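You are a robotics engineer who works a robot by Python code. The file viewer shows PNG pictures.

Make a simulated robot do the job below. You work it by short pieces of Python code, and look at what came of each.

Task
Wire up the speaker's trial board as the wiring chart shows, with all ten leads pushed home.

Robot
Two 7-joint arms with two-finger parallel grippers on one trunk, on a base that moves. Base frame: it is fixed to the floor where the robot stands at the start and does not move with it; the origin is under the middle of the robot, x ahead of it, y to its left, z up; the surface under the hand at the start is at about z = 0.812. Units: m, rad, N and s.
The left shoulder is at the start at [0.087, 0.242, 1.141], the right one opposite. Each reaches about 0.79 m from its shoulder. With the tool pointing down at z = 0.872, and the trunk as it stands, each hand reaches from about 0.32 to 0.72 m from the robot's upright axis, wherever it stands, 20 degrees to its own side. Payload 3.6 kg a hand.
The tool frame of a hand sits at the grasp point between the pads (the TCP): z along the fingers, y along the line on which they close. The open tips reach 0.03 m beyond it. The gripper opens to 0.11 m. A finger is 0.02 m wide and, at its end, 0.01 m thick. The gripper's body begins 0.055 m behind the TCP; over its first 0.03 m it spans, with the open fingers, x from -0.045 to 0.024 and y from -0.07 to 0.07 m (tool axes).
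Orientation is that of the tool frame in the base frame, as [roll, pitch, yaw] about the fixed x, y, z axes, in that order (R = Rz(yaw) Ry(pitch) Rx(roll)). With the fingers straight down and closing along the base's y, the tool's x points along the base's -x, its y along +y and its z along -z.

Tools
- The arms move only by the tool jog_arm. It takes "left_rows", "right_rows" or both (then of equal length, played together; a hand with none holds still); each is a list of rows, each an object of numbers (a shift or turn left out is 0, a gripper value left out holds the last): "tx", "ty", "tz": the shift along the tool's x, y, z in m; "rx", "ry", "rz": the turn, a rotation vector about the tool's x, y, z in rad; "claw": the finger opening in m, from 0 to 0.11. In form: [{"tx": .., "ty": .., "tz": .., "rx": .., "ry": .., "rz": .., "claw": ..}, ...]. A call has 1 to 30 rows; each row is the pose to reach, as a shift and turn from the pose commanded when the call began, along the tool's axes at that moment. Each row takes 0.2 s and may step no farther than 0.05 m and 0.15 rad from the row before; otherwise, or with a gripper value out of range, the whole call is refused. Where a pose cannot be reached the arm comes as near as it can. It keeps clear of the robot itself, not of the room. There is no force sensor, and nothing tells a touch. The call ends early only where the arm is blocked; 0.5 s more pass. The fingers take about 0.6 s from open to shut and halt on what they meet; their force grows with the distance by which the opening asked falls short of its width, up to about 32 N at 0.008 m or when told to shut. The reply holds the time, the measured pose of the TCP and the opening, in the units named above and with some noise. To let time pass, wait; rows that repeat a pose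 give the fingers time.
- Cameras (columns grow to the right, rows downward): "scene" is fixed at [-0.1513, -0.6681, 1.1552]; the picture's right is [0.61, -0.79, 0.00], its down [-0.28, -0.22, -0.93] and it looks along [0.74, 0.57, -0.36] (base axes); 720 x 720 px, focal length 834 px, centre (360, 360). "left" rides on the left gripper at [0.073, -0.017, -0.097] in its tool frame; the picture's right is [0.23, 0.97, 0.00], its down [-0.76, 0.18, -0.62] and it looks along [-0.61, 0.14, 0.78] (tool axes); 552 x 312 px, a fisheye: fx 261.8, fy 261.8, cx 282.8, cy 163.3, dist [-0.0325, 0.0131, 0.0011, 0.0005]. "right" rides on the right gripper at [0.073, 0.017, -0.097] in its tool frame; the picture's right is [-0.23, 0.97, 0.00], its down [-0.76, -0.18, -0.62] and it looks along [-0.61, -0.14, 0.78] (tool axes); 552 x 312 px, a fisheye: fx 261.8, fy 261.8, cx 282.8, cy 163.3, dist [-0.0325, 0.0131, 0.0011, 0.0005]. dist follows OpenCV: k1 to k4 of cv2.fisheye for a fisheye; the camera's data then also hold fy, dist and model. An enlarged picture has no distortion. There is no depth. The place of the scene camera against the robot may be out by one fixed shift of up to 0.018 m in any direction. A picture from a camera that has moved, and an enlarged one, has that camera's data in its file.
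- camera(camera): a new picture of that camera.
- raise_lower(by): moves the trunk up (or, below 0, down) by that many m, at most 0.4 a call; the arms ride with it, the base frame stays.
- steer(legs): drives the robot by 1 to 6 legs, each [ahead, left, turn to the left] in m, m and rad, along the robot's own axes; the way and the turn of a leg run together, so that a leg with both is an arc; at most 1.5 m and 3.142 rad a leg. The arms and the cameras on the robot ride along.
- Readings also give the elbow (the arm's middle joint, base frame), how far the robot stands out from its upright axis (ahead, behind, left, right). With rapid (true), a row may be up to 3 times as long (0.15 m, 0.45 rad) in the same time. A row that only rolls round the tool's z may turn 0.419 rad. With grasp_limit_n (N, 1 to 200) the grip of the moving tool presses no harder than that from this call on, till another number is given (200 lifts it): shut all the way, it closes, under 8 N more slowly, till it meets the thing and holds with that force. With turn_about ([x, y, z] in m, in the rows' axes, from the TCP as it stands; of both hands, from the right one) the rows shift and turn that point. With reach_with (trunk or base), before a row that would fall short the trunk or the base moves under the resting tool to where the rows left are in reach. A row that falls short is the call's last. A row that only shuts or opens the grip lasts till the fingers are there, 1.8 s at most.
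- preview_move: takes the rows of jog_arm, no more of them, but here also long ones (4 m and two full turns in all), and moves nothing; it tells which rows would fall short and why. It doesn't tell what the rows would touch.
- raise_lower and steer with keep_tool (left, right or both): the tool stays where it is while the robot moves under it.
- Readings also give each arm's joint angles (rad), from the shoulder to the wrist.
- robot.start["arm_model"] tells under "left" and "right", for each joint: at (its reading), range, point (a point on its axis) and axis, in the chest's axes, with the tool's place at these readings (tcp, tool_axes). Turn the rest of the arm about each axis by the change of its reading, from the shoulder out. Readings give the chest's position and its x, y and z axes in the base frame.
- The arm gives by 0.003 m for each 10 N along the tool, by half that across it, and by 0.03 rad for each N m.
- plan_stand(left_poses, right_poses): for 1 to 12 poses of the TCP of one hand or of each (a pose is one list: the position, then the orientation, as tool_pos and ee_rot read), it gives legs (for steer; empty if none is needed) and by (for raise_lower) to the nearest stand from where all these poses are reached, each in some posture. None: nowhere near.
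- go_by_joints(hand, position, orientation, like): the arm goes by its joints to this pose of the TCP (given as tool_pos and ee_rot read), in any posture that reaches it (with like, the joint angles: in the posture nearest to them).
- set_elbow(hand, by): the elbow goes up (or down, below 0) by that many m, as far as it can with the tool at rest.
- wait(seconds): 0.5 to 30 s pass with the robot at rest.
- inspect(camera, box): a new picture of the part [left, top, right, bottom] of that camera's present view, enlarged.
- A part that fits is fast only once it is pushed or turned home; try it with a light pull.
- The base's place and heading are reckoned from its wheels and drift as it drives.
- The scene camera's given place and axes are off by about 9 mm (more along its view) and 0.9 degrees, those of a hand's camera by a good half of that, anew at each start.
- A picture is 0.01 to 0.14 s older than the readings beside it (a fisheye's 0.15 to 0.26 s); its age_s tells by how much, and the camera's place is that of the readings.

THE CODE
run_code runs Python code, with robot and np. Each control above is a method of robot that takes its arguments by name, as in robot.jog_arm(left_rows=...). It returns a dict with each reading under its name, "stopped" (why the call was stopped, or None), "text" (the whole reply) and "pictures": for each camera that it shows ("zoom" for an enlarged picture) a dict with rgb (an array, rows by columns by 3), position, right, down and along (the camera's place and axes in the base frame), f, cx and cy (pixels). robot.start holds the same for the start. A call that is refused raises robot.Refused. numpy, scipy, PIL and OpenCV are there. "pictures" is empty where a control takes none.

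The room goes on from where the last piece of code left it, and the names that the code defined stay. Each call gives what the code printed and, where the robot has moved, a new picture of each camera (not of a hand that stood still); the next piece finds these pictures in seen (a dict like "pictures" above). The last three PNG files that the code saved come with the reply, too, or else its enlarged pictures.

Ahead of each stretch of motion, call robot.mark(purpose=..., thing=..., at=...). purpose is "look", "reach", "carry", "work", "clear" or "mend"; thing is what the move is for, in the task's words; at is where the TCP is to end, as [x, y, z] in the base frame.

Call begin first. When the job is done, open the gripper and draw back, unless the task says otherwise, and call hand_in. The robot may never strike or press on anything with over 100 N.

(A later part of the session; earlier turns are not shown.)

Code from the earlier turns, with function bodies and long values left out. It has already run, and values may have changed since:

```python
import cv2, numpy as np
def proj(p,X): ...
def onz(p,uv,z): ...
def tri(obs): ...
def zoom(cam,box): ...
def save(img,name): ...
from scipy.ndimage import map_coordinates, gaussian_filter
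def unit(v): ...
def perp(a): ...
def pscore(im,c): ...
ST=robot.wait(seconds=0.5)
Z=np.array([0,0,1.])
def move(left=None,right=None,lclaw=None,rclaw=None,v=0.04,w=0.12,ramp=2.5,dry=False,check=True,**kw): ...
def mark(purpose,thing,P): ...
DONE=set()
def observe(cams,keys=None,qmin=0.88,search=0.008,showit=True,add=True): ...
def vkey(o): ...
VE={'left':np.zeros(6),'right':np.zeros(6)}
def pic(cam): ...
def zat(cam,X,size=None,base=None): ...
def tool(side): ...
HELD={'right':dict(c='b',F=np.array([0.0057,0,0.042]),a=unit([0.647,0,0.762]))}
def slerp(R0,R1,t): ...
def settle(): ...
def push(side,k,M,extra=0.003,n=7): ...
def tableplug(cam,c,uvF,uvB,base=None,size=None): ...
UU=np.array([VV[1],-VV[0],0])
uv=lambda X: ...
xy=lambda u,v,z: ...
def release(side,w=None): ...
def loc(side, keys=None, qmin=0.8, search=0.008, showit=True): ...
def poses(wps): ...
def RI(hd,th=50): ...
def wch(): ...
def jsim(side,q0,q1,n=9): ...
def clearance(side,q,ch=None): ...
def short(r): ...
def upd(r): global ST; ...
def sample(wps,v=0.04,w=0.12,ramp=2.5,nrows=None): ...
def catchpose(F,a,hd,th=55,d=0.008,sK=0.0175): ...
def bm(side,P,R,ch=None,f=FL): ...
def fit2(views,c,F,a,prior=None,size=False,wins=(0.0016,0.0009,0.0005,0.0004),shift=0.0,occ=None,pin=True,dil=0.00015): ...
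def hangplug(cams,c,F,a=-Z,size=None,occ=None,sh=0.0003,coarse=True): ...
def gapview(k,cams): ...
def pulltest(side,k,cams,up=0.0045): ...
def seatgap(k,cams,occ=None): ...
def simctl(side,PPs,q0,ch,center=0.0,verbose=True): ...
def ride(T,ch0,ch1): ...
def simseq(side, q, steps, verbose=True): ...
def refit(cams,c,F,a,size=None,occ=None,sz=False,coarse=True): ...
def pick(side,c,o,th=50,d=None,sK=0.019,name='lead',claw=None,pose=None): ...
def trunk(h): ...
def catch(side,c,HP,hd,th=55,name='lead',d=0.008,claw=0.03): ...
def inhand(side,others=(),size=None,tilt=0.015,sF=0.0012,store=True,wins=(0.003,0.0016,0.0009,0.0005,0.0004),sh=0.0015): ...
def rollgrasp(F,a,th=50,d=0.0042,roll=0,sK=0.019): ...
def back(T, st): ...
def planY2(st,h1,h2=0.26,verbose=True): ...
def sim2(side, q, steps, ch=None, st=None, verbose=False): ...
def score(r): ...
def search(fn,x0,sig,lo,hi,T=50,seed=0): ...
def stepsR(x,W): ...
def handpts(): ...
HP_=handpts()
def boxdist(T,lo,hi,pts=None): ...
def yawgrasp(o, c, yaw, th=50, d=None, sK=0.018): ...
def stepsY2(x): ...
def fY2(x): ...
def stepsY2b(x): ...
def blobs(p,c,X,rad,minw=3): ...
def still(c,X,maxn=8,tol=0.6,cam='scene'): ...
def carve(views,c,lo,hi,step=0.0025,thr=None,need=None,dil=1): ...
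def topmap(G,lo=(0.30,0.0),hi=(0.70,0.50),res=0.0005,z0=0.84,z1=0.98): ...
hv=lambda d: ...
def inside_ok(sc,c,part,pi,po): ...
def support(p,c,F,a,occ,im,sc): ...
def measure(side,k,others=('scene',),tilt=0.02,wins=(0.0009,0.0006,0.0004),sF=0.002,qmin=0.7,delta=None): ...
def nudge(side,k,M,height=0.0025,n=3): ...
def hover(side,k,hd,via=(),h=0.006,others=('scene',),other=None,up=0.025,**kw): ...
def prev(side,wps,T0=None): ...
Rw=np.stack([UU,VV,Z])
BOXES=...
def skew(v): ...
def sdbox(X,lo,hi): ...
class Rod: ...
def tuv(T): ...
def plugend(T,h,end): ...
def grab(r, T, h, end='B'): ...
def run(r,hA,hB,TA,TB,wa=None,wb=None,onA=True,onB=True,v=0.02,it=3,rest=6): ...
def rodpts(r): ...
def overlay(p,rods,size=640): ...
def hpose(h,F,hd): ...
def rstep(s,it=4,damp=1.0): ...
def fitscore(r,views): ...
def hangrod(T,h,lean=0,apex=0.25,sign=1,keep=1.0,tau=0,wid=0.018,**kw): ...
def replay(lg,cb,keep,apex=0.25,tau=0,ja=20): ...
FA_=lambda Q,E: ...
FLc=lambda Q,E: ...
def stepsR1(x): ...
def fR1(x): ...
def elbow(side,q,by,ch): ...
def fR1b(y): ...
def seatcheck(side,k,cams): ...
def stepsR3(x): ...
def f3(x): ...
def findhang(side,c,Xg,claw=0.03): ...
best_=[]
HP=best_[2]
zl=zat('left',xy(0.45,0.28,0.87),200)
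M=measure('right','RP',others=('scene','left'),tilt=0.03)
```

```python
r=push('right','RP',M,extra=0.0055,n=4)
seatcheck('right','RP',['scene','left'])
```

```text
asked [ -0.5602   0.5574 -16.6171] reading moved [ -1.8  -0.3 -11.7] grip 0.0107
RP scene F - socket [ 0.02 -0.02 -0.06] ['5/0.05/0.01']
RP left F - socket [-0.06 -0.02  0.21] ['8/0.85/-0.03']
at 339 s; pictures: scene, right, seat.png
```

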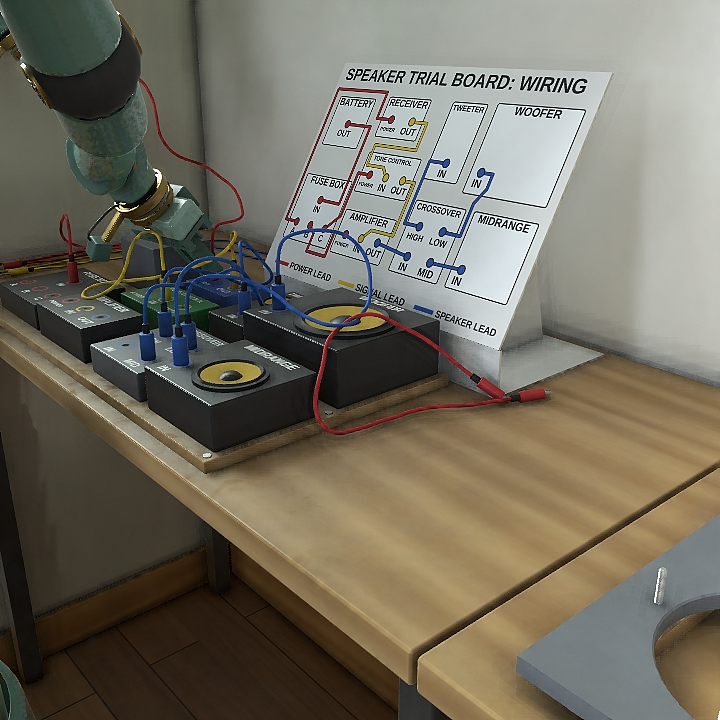

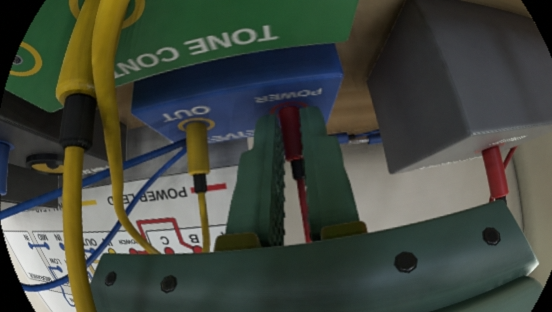

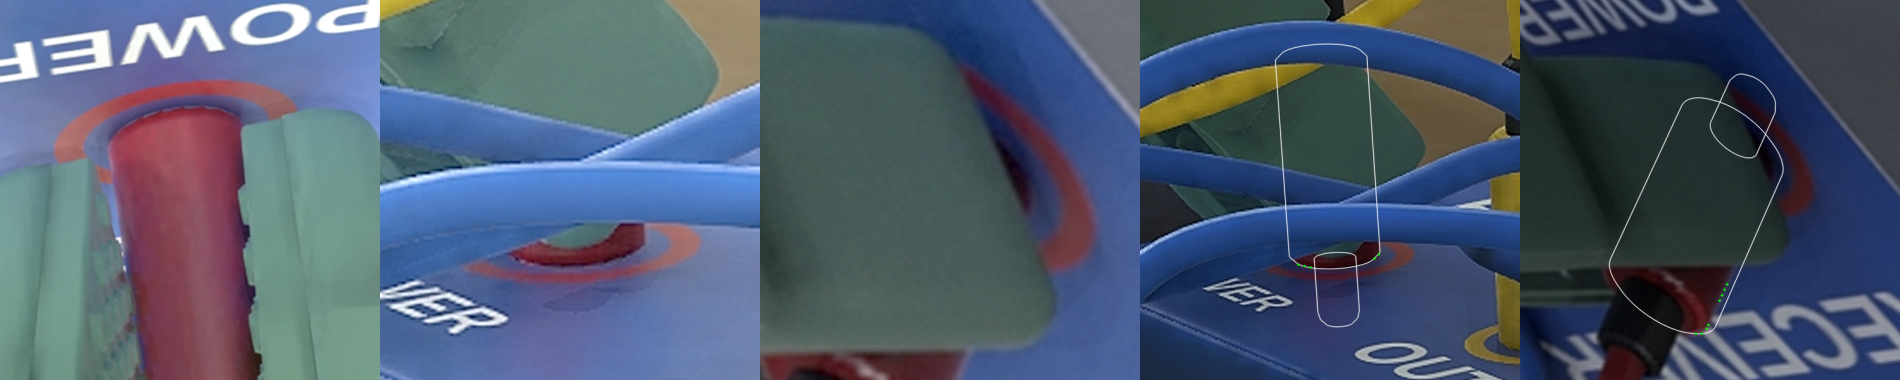

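```python
pulltest('right','RP',['right','scene'],up=0.0064)
ims=seatgap('RP',['scene'],occ=[(tool('right'),0.0115)])
z=zoom('scene',[440,330,570,460]); z2=zoom('scene',[290,260,410,380]); save(np.hstack([z['rgb'],z2['rgb']]),'z1.png')
ps=pic('scene'); R2a=tableplug('scene','r',(544,394),(519,397),base=ps)
```

```text
reading moved [ 0.4 -0.2  0.3]
RP scene F - socket [ 0.03 -0.02 -0.05] ['8/0.08/-0.01']
r [ 0.6475 -0.2021  0.8057] [ 0.938 -0.348 -0.002] ['107/0.05/-0.13']
at 340 s; pictures: scene, seat.png, z1.png, fit.png
```

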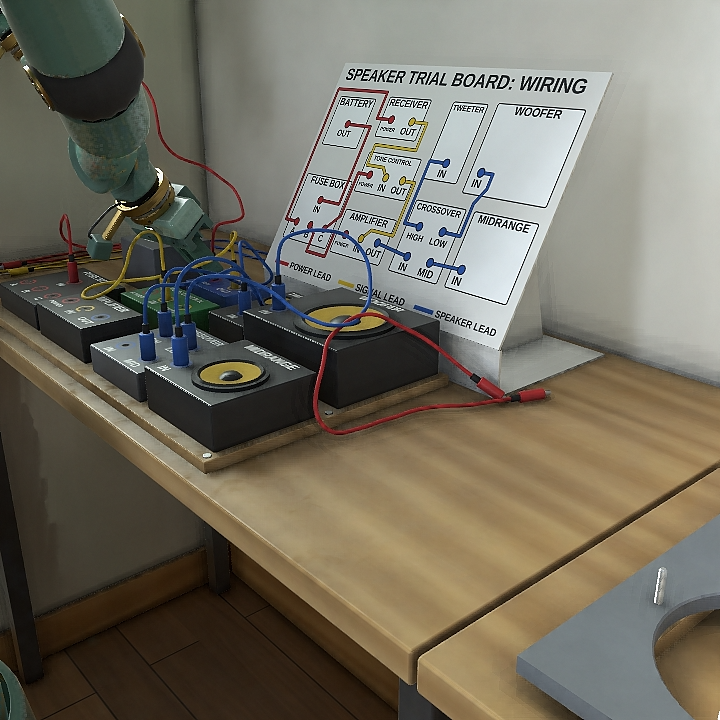

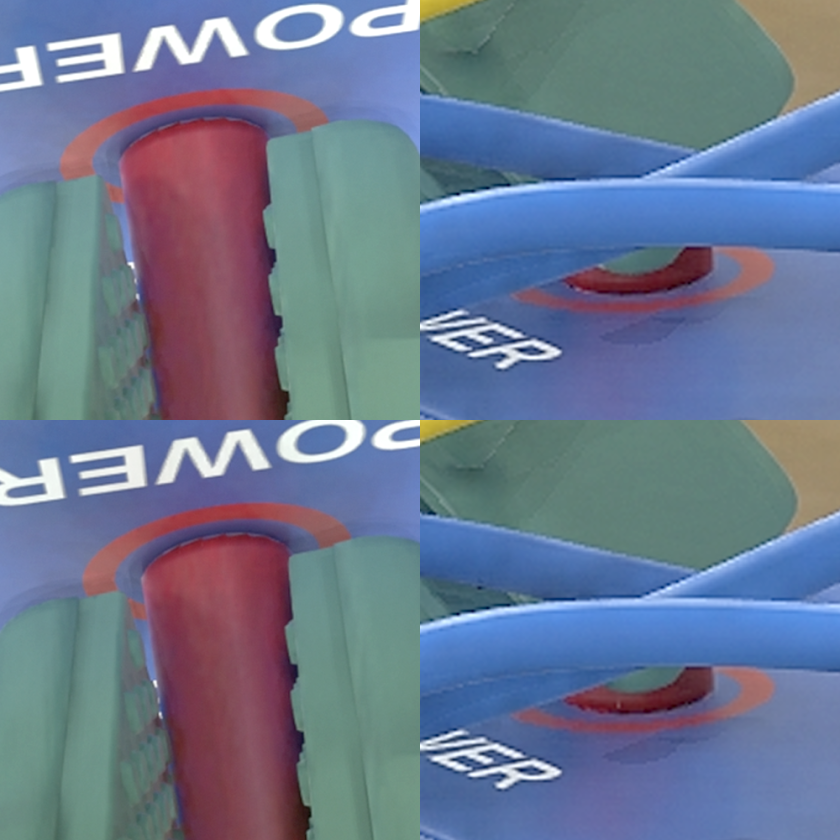

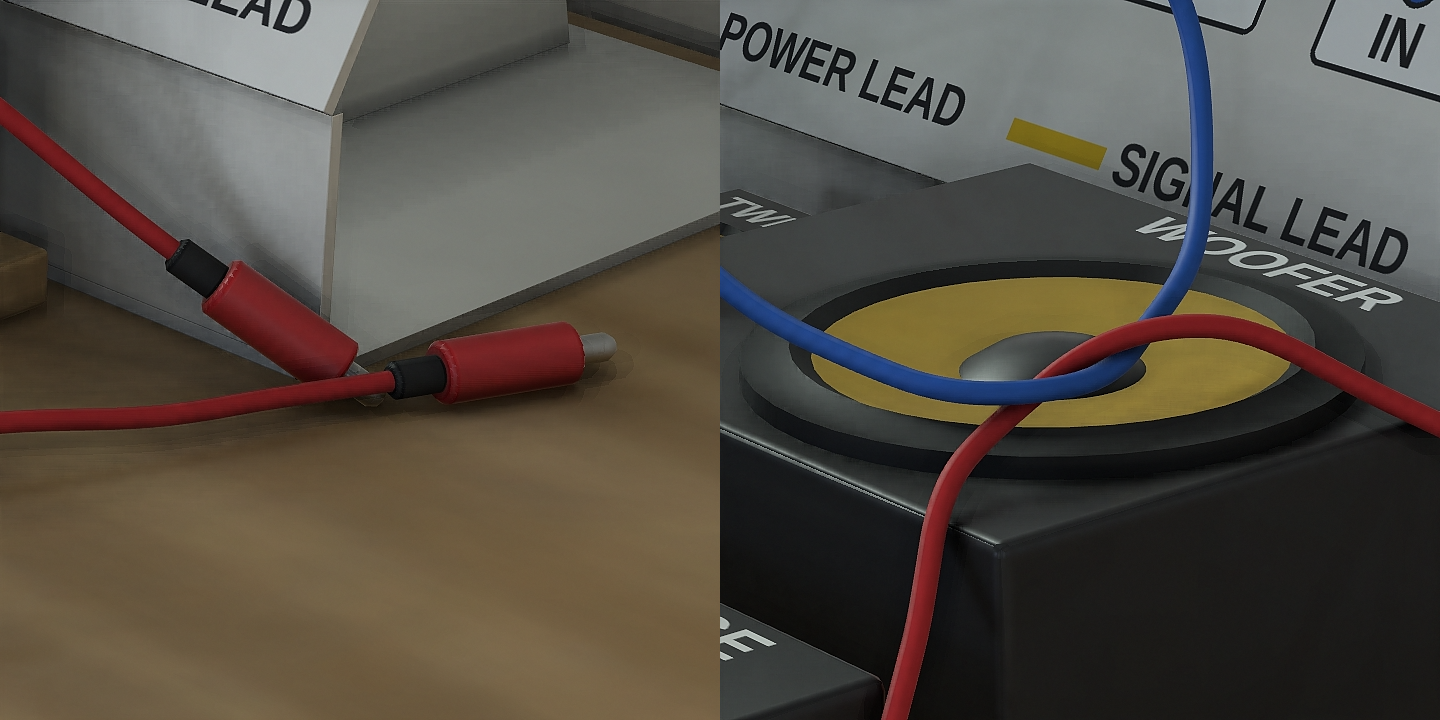

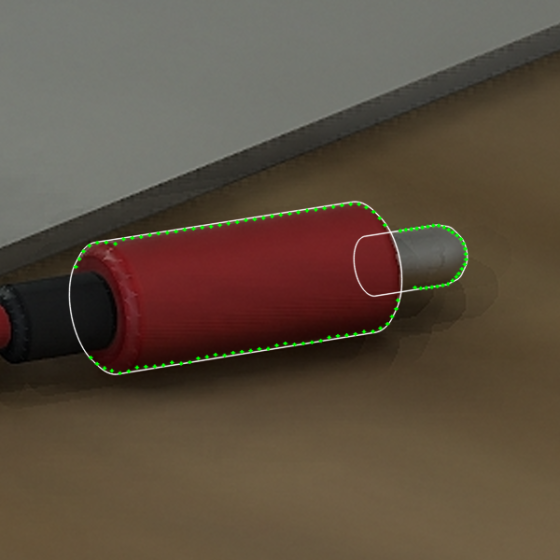

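```python
DONE.add('RP')
def Rcable(a,th=50):
    a=unit(a); up=unit(Z-(Z@a)*a); t=np.deg2rad(th); z=np.sin(t)*a-np.cos(t)*up; x=np.cos(t)*a+np.sin(t)*up; return np.stack([x,np.cross(z,x),z],1)
ac=unit(xy(0.51,-0.67,-0.54)); Xc2=xy(0.562,-0.121,0.854); Rg=Rcable(ac); Kc=np.array([0.0,0,0.021]); Pg=Xc2-Rg@Kc; print(uv(Pg),uv(Rg[:,2]))
def chartdist(T):
    pts=np.vstack([HP_,[[x,y,z] for x in(0.05,0.095) for y in(-0.005,0.04) for z in(-0.09,-0.13)],[[x,y,0.03] for x in(-0.01,0.01) for y in(-0.022,0.022)]]); X=(T[0]+pts@T[1].T)@Rw.T
    d=np.where(X[:,2]>0.855,(X-[0.605,0,0.855])@unit([-0.261,0,0.141]),0.605-X[:,0]); d=np.maximum(d,np.maximum(-0.177-X[:,1],X[:,1]-0.25)); return np.maximum(d,X[:,2]-1.12).min()
TR=tool('right'); qR=np.array(ST['right_joint angles'])
wr=[(TR[0]-0.025*TR[1][:,2]+[0,0,0.02],TR[1]),(xy(0.505,0.26,1.0),RI(15,52)),(xy(0.52,0.08,1.06),RI(70,65)),(Pg-0.11*Rg[:,2]-0.01*UU,Rg),(Pg-0.06*Rg[:,2],Rg)]
lift=[(xy(0.54,-0.10,1.0),slerp(Rg,RI(125),0.5)),(xy(0.52,-0.08,1.15),RI(122)),(xy(0.51,-0.06,1.42),RI(118))]
r=sim2('right',qR,[('go',wr),('go',[(Pg,Rg)]),('go',lift),('go',[(xy(0.44,0.19,1.43),RI(110))]),('go',[(xy(0.46,0.08,1.15),RI(80))])],verbose=True)
print('chart',min(chartdist(T) for T in poses([TR]+wr+[(Pg,Rg)]+lift)),'woofer',boxdist((Pg,Rg),[0.46,-0.088,0.8],[0.59,0.06,0.88],pts=np.vstack([HP_,[[x,y,z] for x in(-0.01,0.01) for y in(-0.025,0.025) for z in(0.03,0.01,-0.01)]])))
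print(prev('right',wr+[(Pg,Rg)]))
```

```text
[ 0.5582 -0.116   0.874 ] [ 0.1804 -0.237  -0.9546]
  go     err 0.0001 mg 0.25 cl 9.000 q2 0.87 [ 0.53  0.82 -0.83  1.6   1.22 -1.85 -0.64] tcp [ 0.547 -0.102  0.931] elb [ 0.33 -0.28  1.17]
  go     err 0.0000 mg 0.91 cl 9.000 q2 0.82 [ 0.51  0.76 -0.86  1.38  1.07 -1.62 -0.81] tcp [ 0.558 -0.116  0.874] elb [ 0.33 -0.26  1.15]
  go     err 0.0780 mg 0.02 cl 9.000 q2 1.27 [ 1.33  1.18 -0.64  1.63  2.84 -2.18 -0.11] tcp [ 0.53  -0.072  1.383] elb [ 0.37 -0.33  1.35]
  go     err 0.0000 mg 0.02 cl 9.000 q2 1.18 [ 1.63  0.52 -0.87  1.62  2.53 -1.97  0.36] tcp [0.44 0.19 1.43] elb [ 0.45 -0.14  1.39]
  go     err 0.0000 mg 0.31 cl 9.000 q2 1.00 [ 0.69  1.   -0.72  2.2   1.62 -1.35  0.34] tcp [0.46 0.08 1.15] elb [ 0.35 -0.31  1.23]
chart 0.022034153146045985 woofer 0.002979508165633663
every row is in reach
at 340 s; pictures: scene
```

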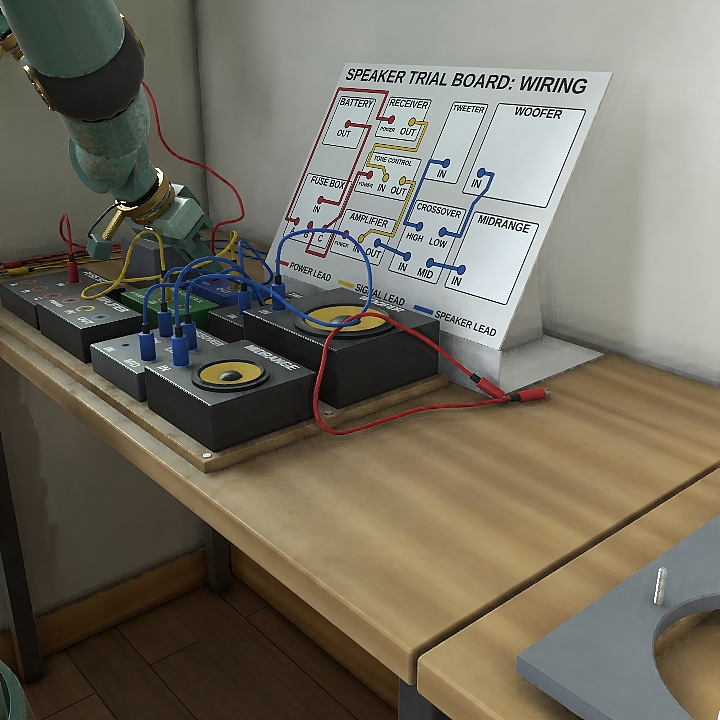

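```python
mark('clear','red lead, receiver POWER end',wr[1][0])
release('right'); VE['right']*=0; VE['left']*=0; TR=tool('right'); wr[0]=(TR[0]-0.025*TR[1][:,2]+[0,0,0.02],TR[1])
M=hover('left','FA',48,via=[(xy(0.41,0.52,1.03),RI(20,55)),(xy(0.335,0.44,0.97),RI(45,55))],others=('scene',),other=wr,v=0.04,w=0.14,rclaw=0.02)
```

```text
right grip 0.0213
  go     err 0.0000 mg 0.54 cl 0.048 q2 0.82 [ 0.95  0.52 -1.77  1.67  0.78 -1.61  2.46] tcp [0.338 0.408 0.897] elb [0.1  0.52 1.18]
  go     err 0.0001 mg 0.25 cl 9.000 q2 0.87 [ 0.53  0.82 -0.83  1.6   1.22 -1.85 -0.64] tcp [ 0.547 -0.102  0.931] elb [ 0.33 -0.28  1.17]
left P [0.4144 0.3306 0.8971] z [ 0.458   0.3336 -0.824 ] grip 0.0105 q [0.939, 0.524, -1.747, 1.676, 0.775, -1.623, 2.454] elb [0.193, 0.5028, 1.1812]
   err mm [ 0.4994 -0.3367  0.4965] rot mrad [-1.4591 -0.535  -0.5845]
right P [ 0.517  -0.2106  0.9323] z [ 0.129  -0.2648 -0.9556] grip 0.0198 q [0.571, 0.852, -0.899, 1.607, 1.239, -1.819, -0.632] elb [0.2821, -0.3314, 1.1788]
   err mm [1.8547 0.7076 0.993 ] rot mrad [3.7507 0.0533 2.9324]
loc ['FA', 'FB'] [ 0.3  0.6  0.2 -0.6 -0.   0.7] res [0.02 0.02]
left ring q 0.95 off [0.   0.02 0.  ]
scene ring q 0.94 off [-0.02 -0.1   0.  ]
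along the ray: -0.2 mm [47, 50, 48, 50, 64, 80, 107, 152, 192, 222, 216, 217, 203, 184, 173, 139, 120, 95, 77, 62, 49]
tip - socket mm [1.09 0.23 6.2 ] axis [-0.0091 -0.0027 -1.    ] in tool [0.0057 0.0001 0.0395] [0.5738 0.005  0.819 ] was [0.0058 0.0001 0.0388] ['23/0.02/-0.04', '53/0.04/-0.03'] [ 0.01 -0.    0.01]
at 347 s; pictures: scene, right, left, meas.png
```

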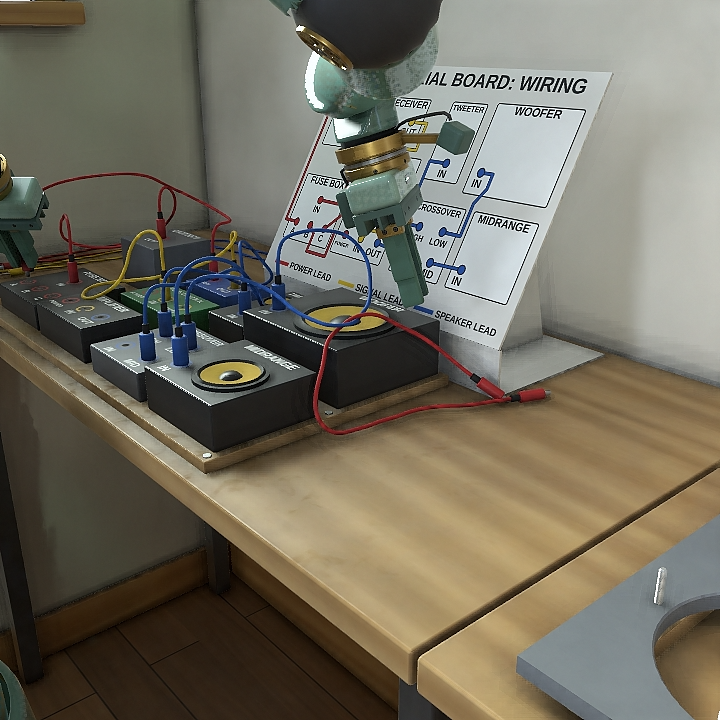

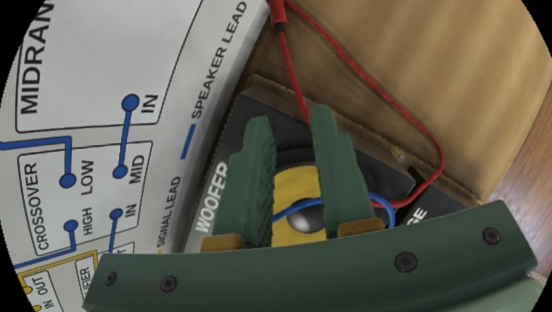

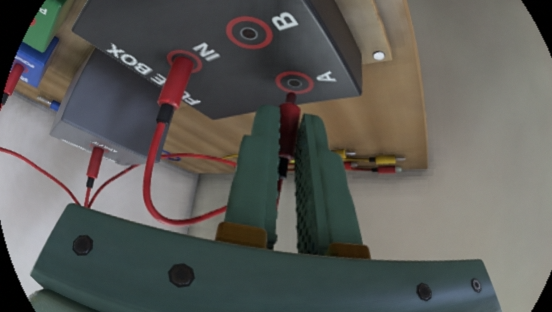

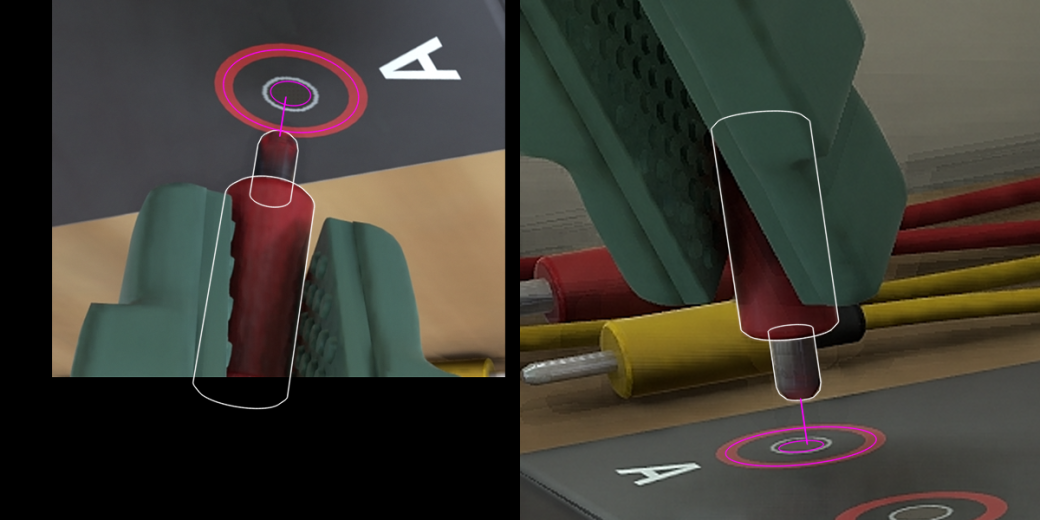

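```python
r=push('left','FA',M,extra=0.0055,n=5)
seatcheck('left','FA',['scene'])
```

```text
asked [ -1.4965  -0.3542 -21.1597] reading moved [ -1.8  -1.5 -15.8] grip 0.0105
FA scene F - socket [ 0.07 -0.04 -0.21] ['14/0.05/-0.05']
at 350 s; pictures: scene, left, seat.png
```

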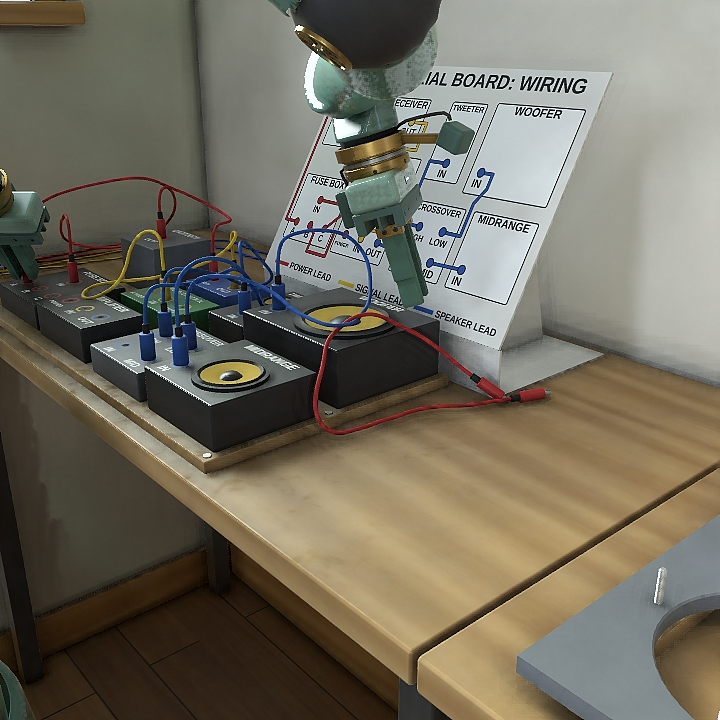

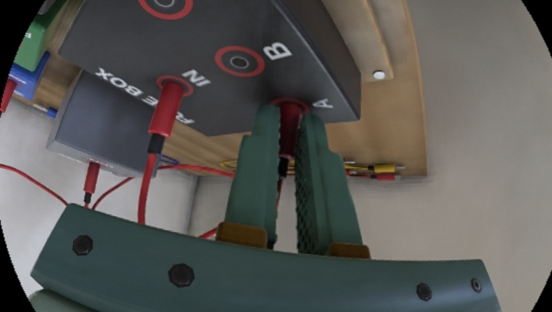

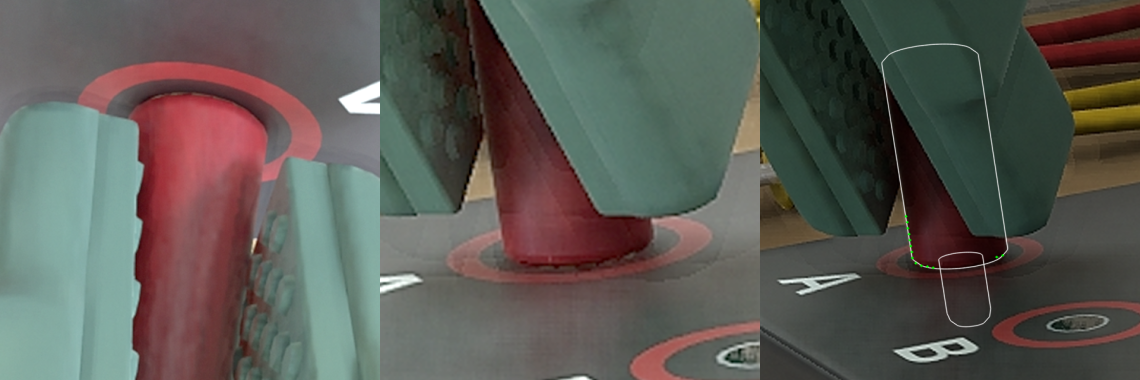

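```python
pulltest('left','FA',['left','scene'],up=0.0065)
ims=seatgap('FA',['scene'],occ=[(tool('left'),0.0115)])
from scipy.ndimage import label
def strand(views,c,X0,a,ts,rad=0.012):
    # centre of the cable in planes across the guessed line
    SC=[gaussian_filter((pscore(p['rgb'],c)>dict(b=0.45,y=0.2,r=0.4)[c]).astype(float),1.5) for p in views]; e1,e2=perp(unit(a)); g=np.arange(-rad,rad,0.0003); A,B=np.meshgrid(g,g); out=[]
    for t in ts:
        X=(X0+t*unit(a)+A[...,None]*e1+B[...,None]*e2).reshape(-1,3); w=np.ones(len(X))
        for p,s in zip(views,SC): px=proj(p,X); w*=map_coordinates(s,[px[:,1]-0.5,px[:,0]-0.5],order=1)
        lab,n=label(w.reshape(A.shape)>0.5)
        if not n: continue
        C=[X[lab.ravel()==i+1].mean(0) for i in range(n)]; j=np.argmin([np.linalg.norm(x-X0-t*unit(a)) for x in C]); out.append(C[j])
    return np.array(out)
zr=zat('right',Xc2+0.02*ac,140); zs=zat('scene',Xc2+0.01*ac,130)
C=strand([zr,zs],'r',Xc2,ac,np.arange(-0.01,0.07,0.005),rad=0.02); print(np.round(C@Rw.T,4))
save(np.hstack([cv2.resize(zr['rgb'],(720,720)),zs['rgb']]),'z1.png')
```

```text
reading moved [0.3 0.3 0.3]
FA scene F - socket [ 0.06 -0.03 -0.24] ['15/0.06/-0.10']
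[[ 0.5556 -0.1197  0.8649]
 [ 0.5587 -0.1226  0.8621]
 [ 0.5617 -0.1254  0.8591]
 [ 0.5646 -0.1282  0.856 ]
 [ 0.5674 -0.131   0.8529]
 [ 0.5701 -0.1338  0.8497]
 [ 0.5728 -0.1366  0.8464]
 [ 0.5754 -0.1395  0.8432]
 [ 0.578  -0.1424  0.84  ]
 [ 0.5805 -0.1453  0.8368]
 [ 0.5831 -0.1483  0.8338]
 [ 0.5856 -0.1515  0.8308]
 [ 0.5881 -0.1547  0.8278]
 [ 0.5813 -0.1764  0.8299]
 [ 0.5954 -0.1659  0.8209]]
at 351 s; pictures: scene, seat.png, z1.png
```

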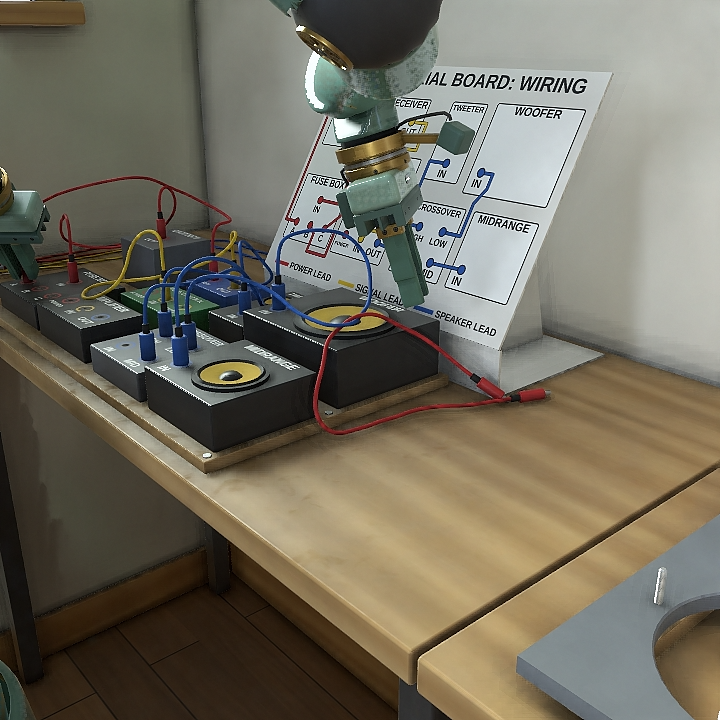

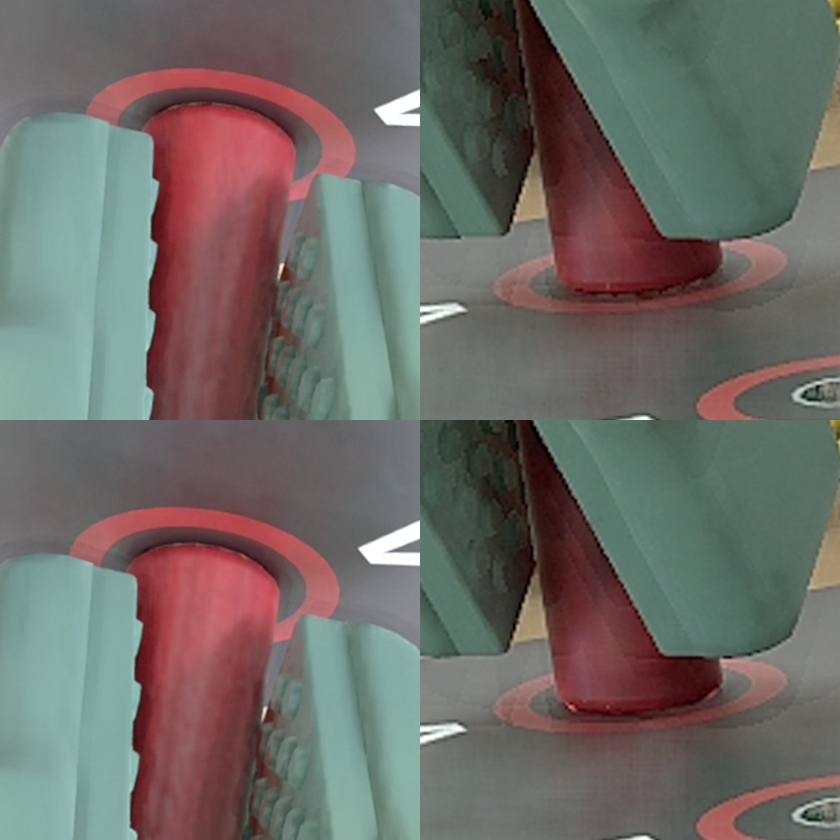

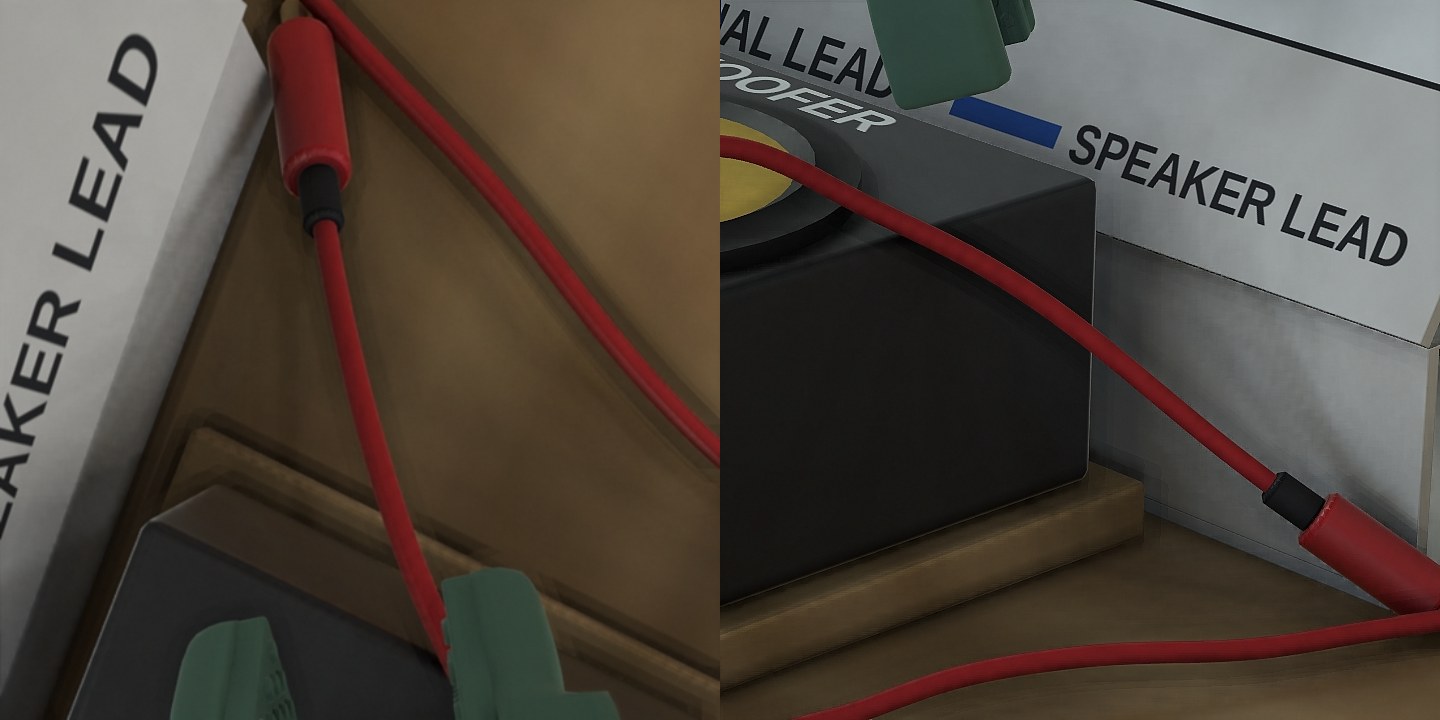

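```python
DONE.add('FA')
ac=unit(C[6]-C[1]); Xc2=(C[3]+C[4])/2; Rg=Rcable(ac); Pg=Xc2-Rg@Kc
fp=np.vstack([HP_,[[x,y,z] for x in(-0.01,0.01) for y in(-0.024,0.024) for z in(0.03,0.01,-0.01)]])
print(uv(ac),'chart',chartdist((Pg,Rg)),'woofer',boxdist((Pg,Rg),[0.46,-0.088,0.8],[0.59,0.06,0.88],pts=fp))
TL=tool('left'); WL=(xy(0.37,0.35,1.10),RI(-50,55)); wl=[(TL[0]-0.04*TL[1][:,2],TL[1]),(xy(0.325,0.385,1.02),RI(25,55)),WL]
r=sim2('left',ST['left_joint angles'],[('go',wl)],verbose=True)
def stepsC(x):
    u1,v1,t1,u2,v2,h2,u3,v3,h3,h4=x
    return [('go',[(Pg,Rg)]),('go',[(xy(u1,v1,1.0),slerp(Rg,RI(h2+10),t1)),(xy(u2,v2,1.2),RI(h2))]),('go',[(xy(u3,v3,1.40),RI(h3))]),('go',[(xy(0.44,0.19,1.40),RI(h4))]),('go',[(xy(0.47,0.08,1.13),RI(70))])]
qR=np.array(ST['right_joint angles'])
xc=search(lambda x:score(sim2('right',qR,stepsC(x))),[0.53,-0.10,0.5,0.51,-0.09,95,0.50,-0.08,80,100],[0.01,0.01,0.1,0.01,0.01,8,0.01,0.01,8,8],[0.52,-0.12,0.3,0.49,-0.11,60,0.47,-0.11,50,80],[0.55,-0.08,0.8,0.53,-0.07,125,0.52,-0.05,120,115],T=30)
r=sim2('right',qR,stepsC(xc),verbose=True); print(min(chartdist(T) for T in poses([(Pg,Rg)]+stepsC(xc)[1][1])))
```

```text
[ 0.5565 -0.5543 -0.619 ] chart 0.015277305789477613 woofer 0.013483611546582954
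  go     err 0.0000 mg 0.34 cl 0.046 q2 0.86 [ 1.58  0.8  -1.88  1.94  1.74 -0.77  0.01] tcp [0.37 0.35 1.1 ] elb [0.08 0.6  1.35]
runs 286 score 0.292 [0.53, -0.12, 0.625, 0.53, -0.07, 103.851, 0.52, -0.05, 79.327, 108.406]
  go     err 0.0000 mg 0.90 cl 9.000 q2 0.85 [ 0.53  0.83 -0.89  1.37  1.18 -1.49 -1.05] tcp [ 0.563 -0.127  0.875] elb [ 0.33 -0.28  1.17]
  go     err 0.0000 mg 0.37 cl 9.000 q2 1.27 [ 0.76  1.27 -0.59  1.75  2.49 -1.69 -0.54] tcp [ 0.53 -0.07  1.2 ] elb [ 0.33 -0.36  1.3 ]
  go     err 0.0000 mg 0.29 cl 9.000 q2 1.31 [ 1.37  1.22 -0.64  1.84  2.57 -1.97  0.38] tcp [ 0.52 -0.05  1.4 ] elb [ 0.36 -0.34  1.36]
  go     err 0.0000 mg 0.29 cl 9.000 q2 1.22 [ 1.53  0.53 -0.82  1.71  2.45 -1.96  0.39] tcp [0.44 0.19 1.4 ] elb [ 0.45 -0.14  1.36]
  go     err 0.0000 mg 0.29 cl 9.000 q2 0.95 [ 0.59  0.95 -0.67  2.22  1.43 -1.38  0.53] tcp [0.47 0.08 1.13] elb [ 0.34 -0.3   1.21]
0.015277305789477613
at 351 s; pictures: none, as the robot has not moved
```

```python
mark('clear','red lead, fuse A end',WL[0])
release('left'); VE['left']*=0; TL=tool('left'); wl[0]=(TL[0]-0.04*TL[1][:,2],TL[1])
r=move(left=wl,lclaw=([0,0.4,1],[0.021,0.021,0.03]),v=0.04,w=0.14)
mark('reach','cable of the third red power lead',Pg)
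r=move(right=[(Pg-0.025*Rg[:,2],Rg),(Pg,Rg)],v=0.018,w=0.08,ramp=2)
zr=zat('right',Xc2+0.015*ac,130); zs=zat('scene',Xc2+0.01*ac,130)
save(np.hstack([cv2.resize(zr['rgb'],(720,720)),zs['rgb']]),'z1.png')
```

```text
left grip 0.0211
left P [0.4326 0.2681 1.0986] z [ 0.2717 -0.5102 -0.816 ] grip 0.0294 q [1.599, 0.81, -1.909, 1.944, 1.747, -0.745, 0.003] elb [0.1889, 0.5808, 1.3495]
   err mm [-1.0156  1.0052 -1.4056] rot mrad [-6.632   0.8543  2.2442]
STOPPED: stopped in row 6 (right hand): the arm was blocked; the commanded pose is now the measured one
t: 357.1
left_tool_pos: [0.4265, 0.2815, 1.099]
left_ee_rot: [-3.137, 0.618, 2.088]
left_grip_width: 0.0294
left_joint angles: [1.599, 0.81, -1.909, 1.944, 1.747, -0.745, 0.003]
left_elbow: [0.1889, 0.5808, 1.3495]
right_tool_pos: [0.5278, -0.2186, 0.9037]
right_ee_rot: [-3.116, -0.188, -0.971]
right_grip_width: 0.019
right_joint angles: [0.532, 0.887, -0.867, 1.489, 1.243, -1.553, -0.998]
right_elbow: [0.2762, -0.3409, 1.1772]
right joints allow a turn about the tool's z of: [5.061, -2.094]
trunk travel left (down, up): [-0.475, 0.288]
robot x, y, heading: [0.0225, 0.0846, 0.222]
stands out: [0.486, 0.328, 0.52, 0.544]
chest position: [0.0363, 0.0875, 1.3612]
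chest axes: [[0.9757, 0.2159, -0.0365], [-0.216, 0.9764, -0.0003], [0.0356, 0.0082, 0.9993]]
stopped in row 6 (right hand): the arm was blocked; the commanded pose is now the measured one
right P [ 0.5256 -0.2319  0.9047] z [ 0.1242 -0.1427 -0.982 ] grip 0.019 q [0.532, 0.887, -0.867, 1.489, 1.243, -1.553, -0.998] elb [0.2762, -0.3409, 1.1772]
   err mm [ 0.3061  6.8531 29.6695] rot mrad [ 28.0272 -12.2622   1.0145]
at 357 s; pictures: scene, right, left, z1.png
```

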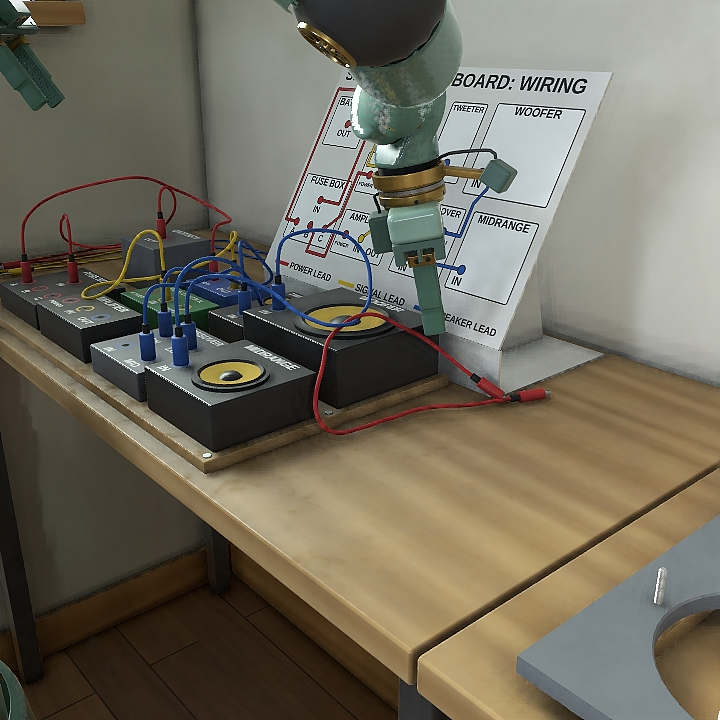

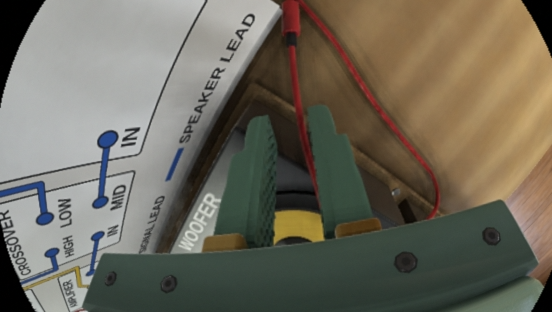

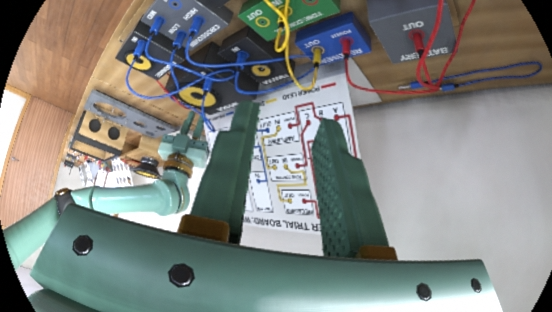

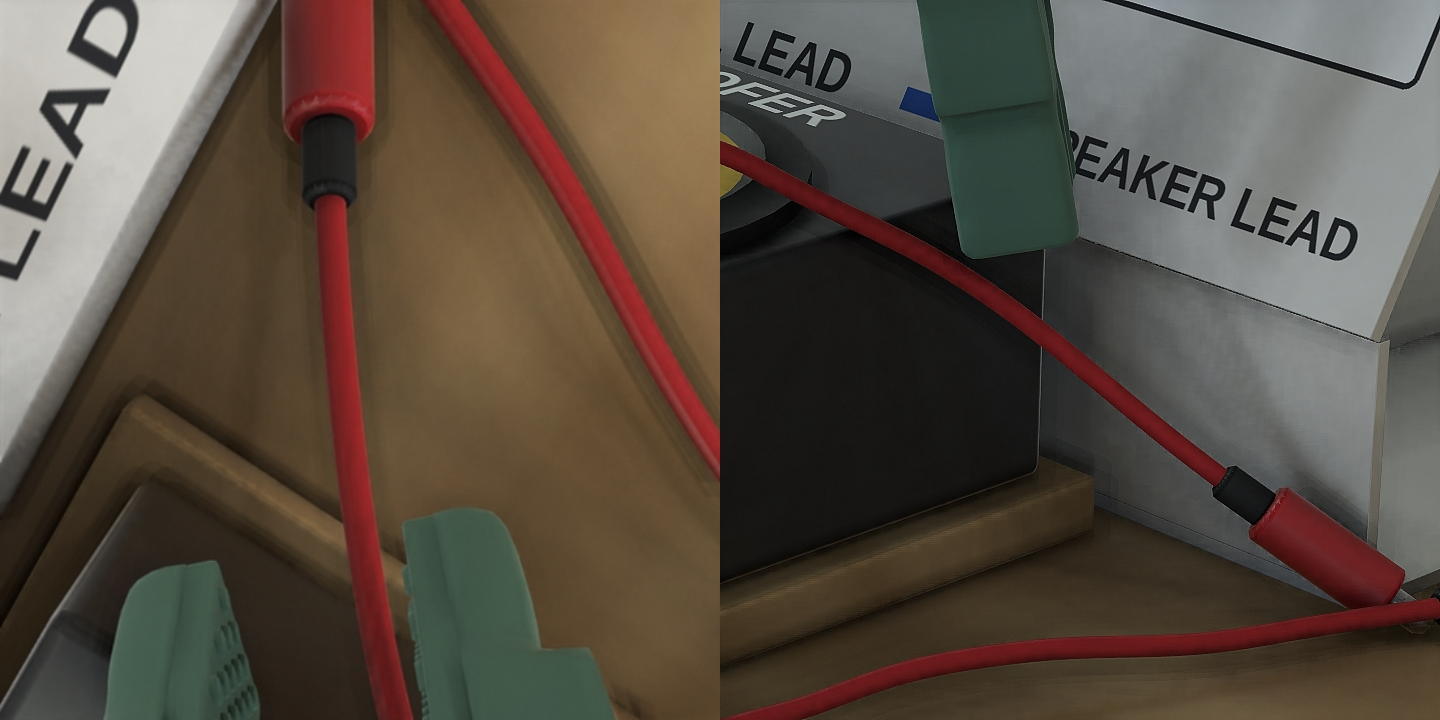

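```python
T=tool('right'); ps=pic('scene')
Xb,e=tri([(zr,np.array([145,483])/720*552),(zs,np.array([1037-720,470]))]); print('woofer bottom corner',uv(Xb),e)
print('by scene: bottom',uv(onz(zs,np.array([317,470]),0.812)),'top',uv(onz(zs,np.array([323,237]),0.874)),uv(onz(zs,np.array([0,275]),0.874)))
for y in(-0.0095,-0.0195):
    print([np.round(uv(T[0]+T[1]@[x,y,0.03]),4).tolist() for x in(-0.01,0.01)])
o_=observe(['scene'],keys=['FB','FC','AP','AI','AO','XI','TP'],add=False,qmin=0.8); print([(x['k'],np.round(x['off']*1000,2).tolist()) for x in o_])
z=zoom('scene',[380,270,500,390]); zl=zat('left',xy(0.56,-0.11,0.88),92); zr2=zat('right',xy(0.57,-0.10,0.874),200); save(np.hstack([cv2.resize(x['rgb'],(620,620)) for x in(z,zl,zr2)]),'z1.png')
d0=np.abs(ps['rgb'].astype(int)-robot.start['pictures']['scene']['rgb'].astype(int)).mean(-1); print('chart corner diff',d0[55:85,590:625].mean(),d0[340:400,490:610].mean())
```

```text
woofer bottom corner [ 0.5918 -0.1047  0.8125] [0.0004 0.0004]
by scene: bottom [ 0.5927 -0.1044  0.812 ] top [ 0.5638 -0.1318  0.874 ] [ 0.5061 -0.1085  0.874 ]
[[0.5661, -0.1095, 0.8736], [0.58, -0.1234, 0.8774]]
[[0.5732, -0.1024, 0.8739], [0.587, -0.1163, 0.8776]]
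[('FB', [0.03, -0.01, 0.0]), ('FC', [0.07, 0.01, 0.0]), ('AP', [0.03, -0.07, 0.0]), ('AI', [0.07, -0.03, 0.0]), ('AO', [0.07, -0.02, 0.0]), ('XI', [0.04, -0.08, 0.0])]
chart corner diff 4.847619047619047 7.653842592592594
at 357 s; pictures: rings.png, z1.png
```

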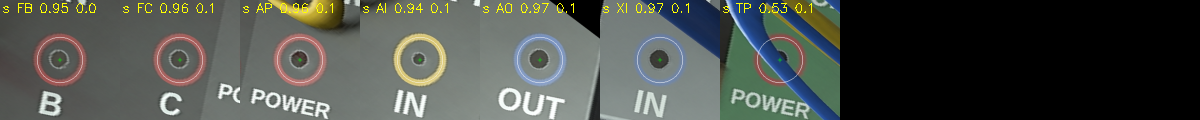

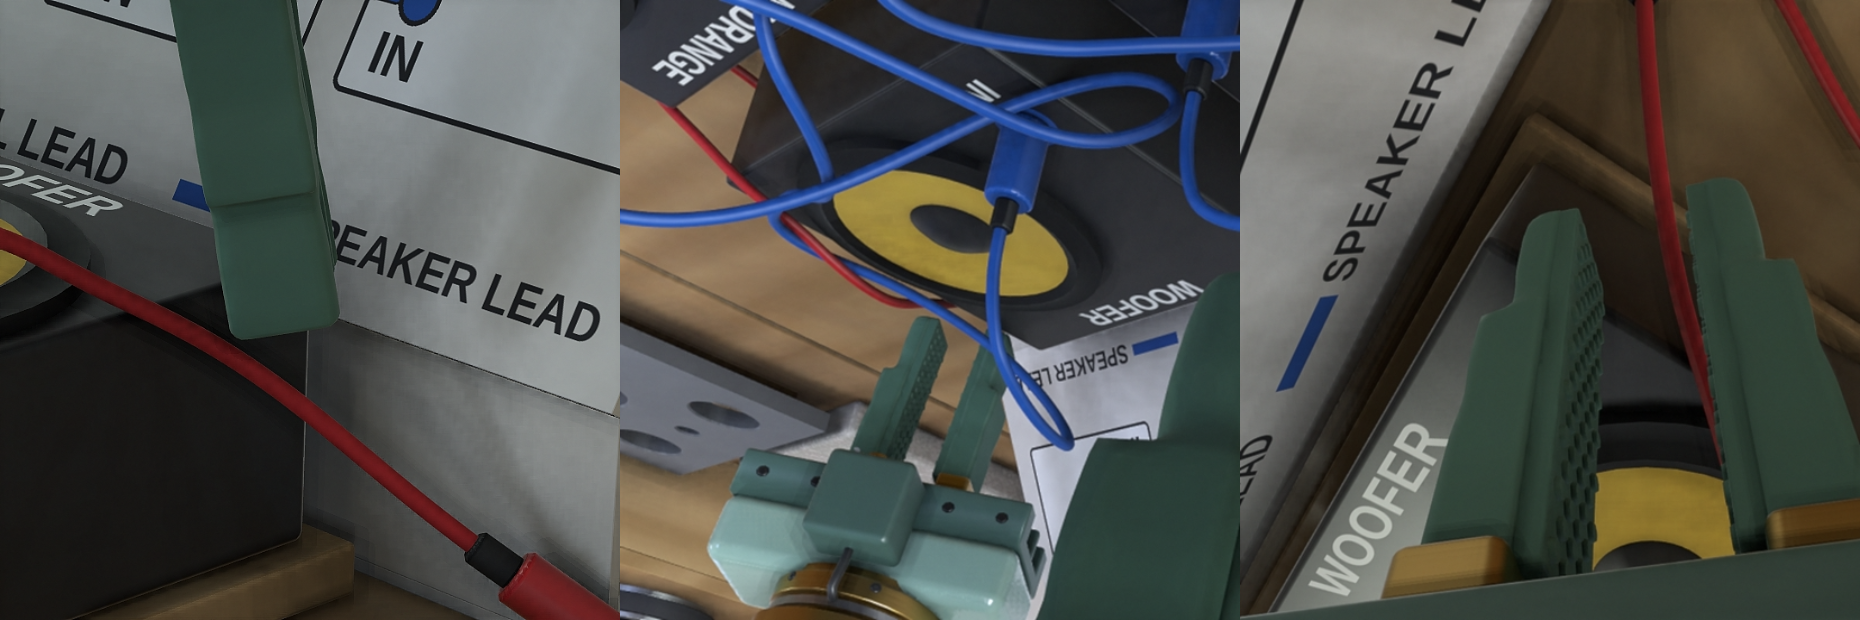

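```python
WOOF=([0.455,-0.1047,0.8],[0.593,0.06,0.8745]); BOXES[7]=WOOF
zc=zat('right',xy(0.607,-0.17,0.85),130); zsc=zat('scene',xy(0.607,-0.17,0.85),120)
if zc is not None: save(np.hstack([cv2.resize(zc['rgb'],(720,720)),zsc['rgb']]),'z1.png')
zr3=zat('right',xy(0.65,-0.08,0.92),200); save(cv2.resize(zr3['rgb'],(720,720)),'z2.png'); zs3=zat('scene',xy(0.65,-0.08,0.92),180); save(zs3['rgb'],'z3.png')
```

```text
at 357 s; pictures: z1.png, z2.png, z3.png
```

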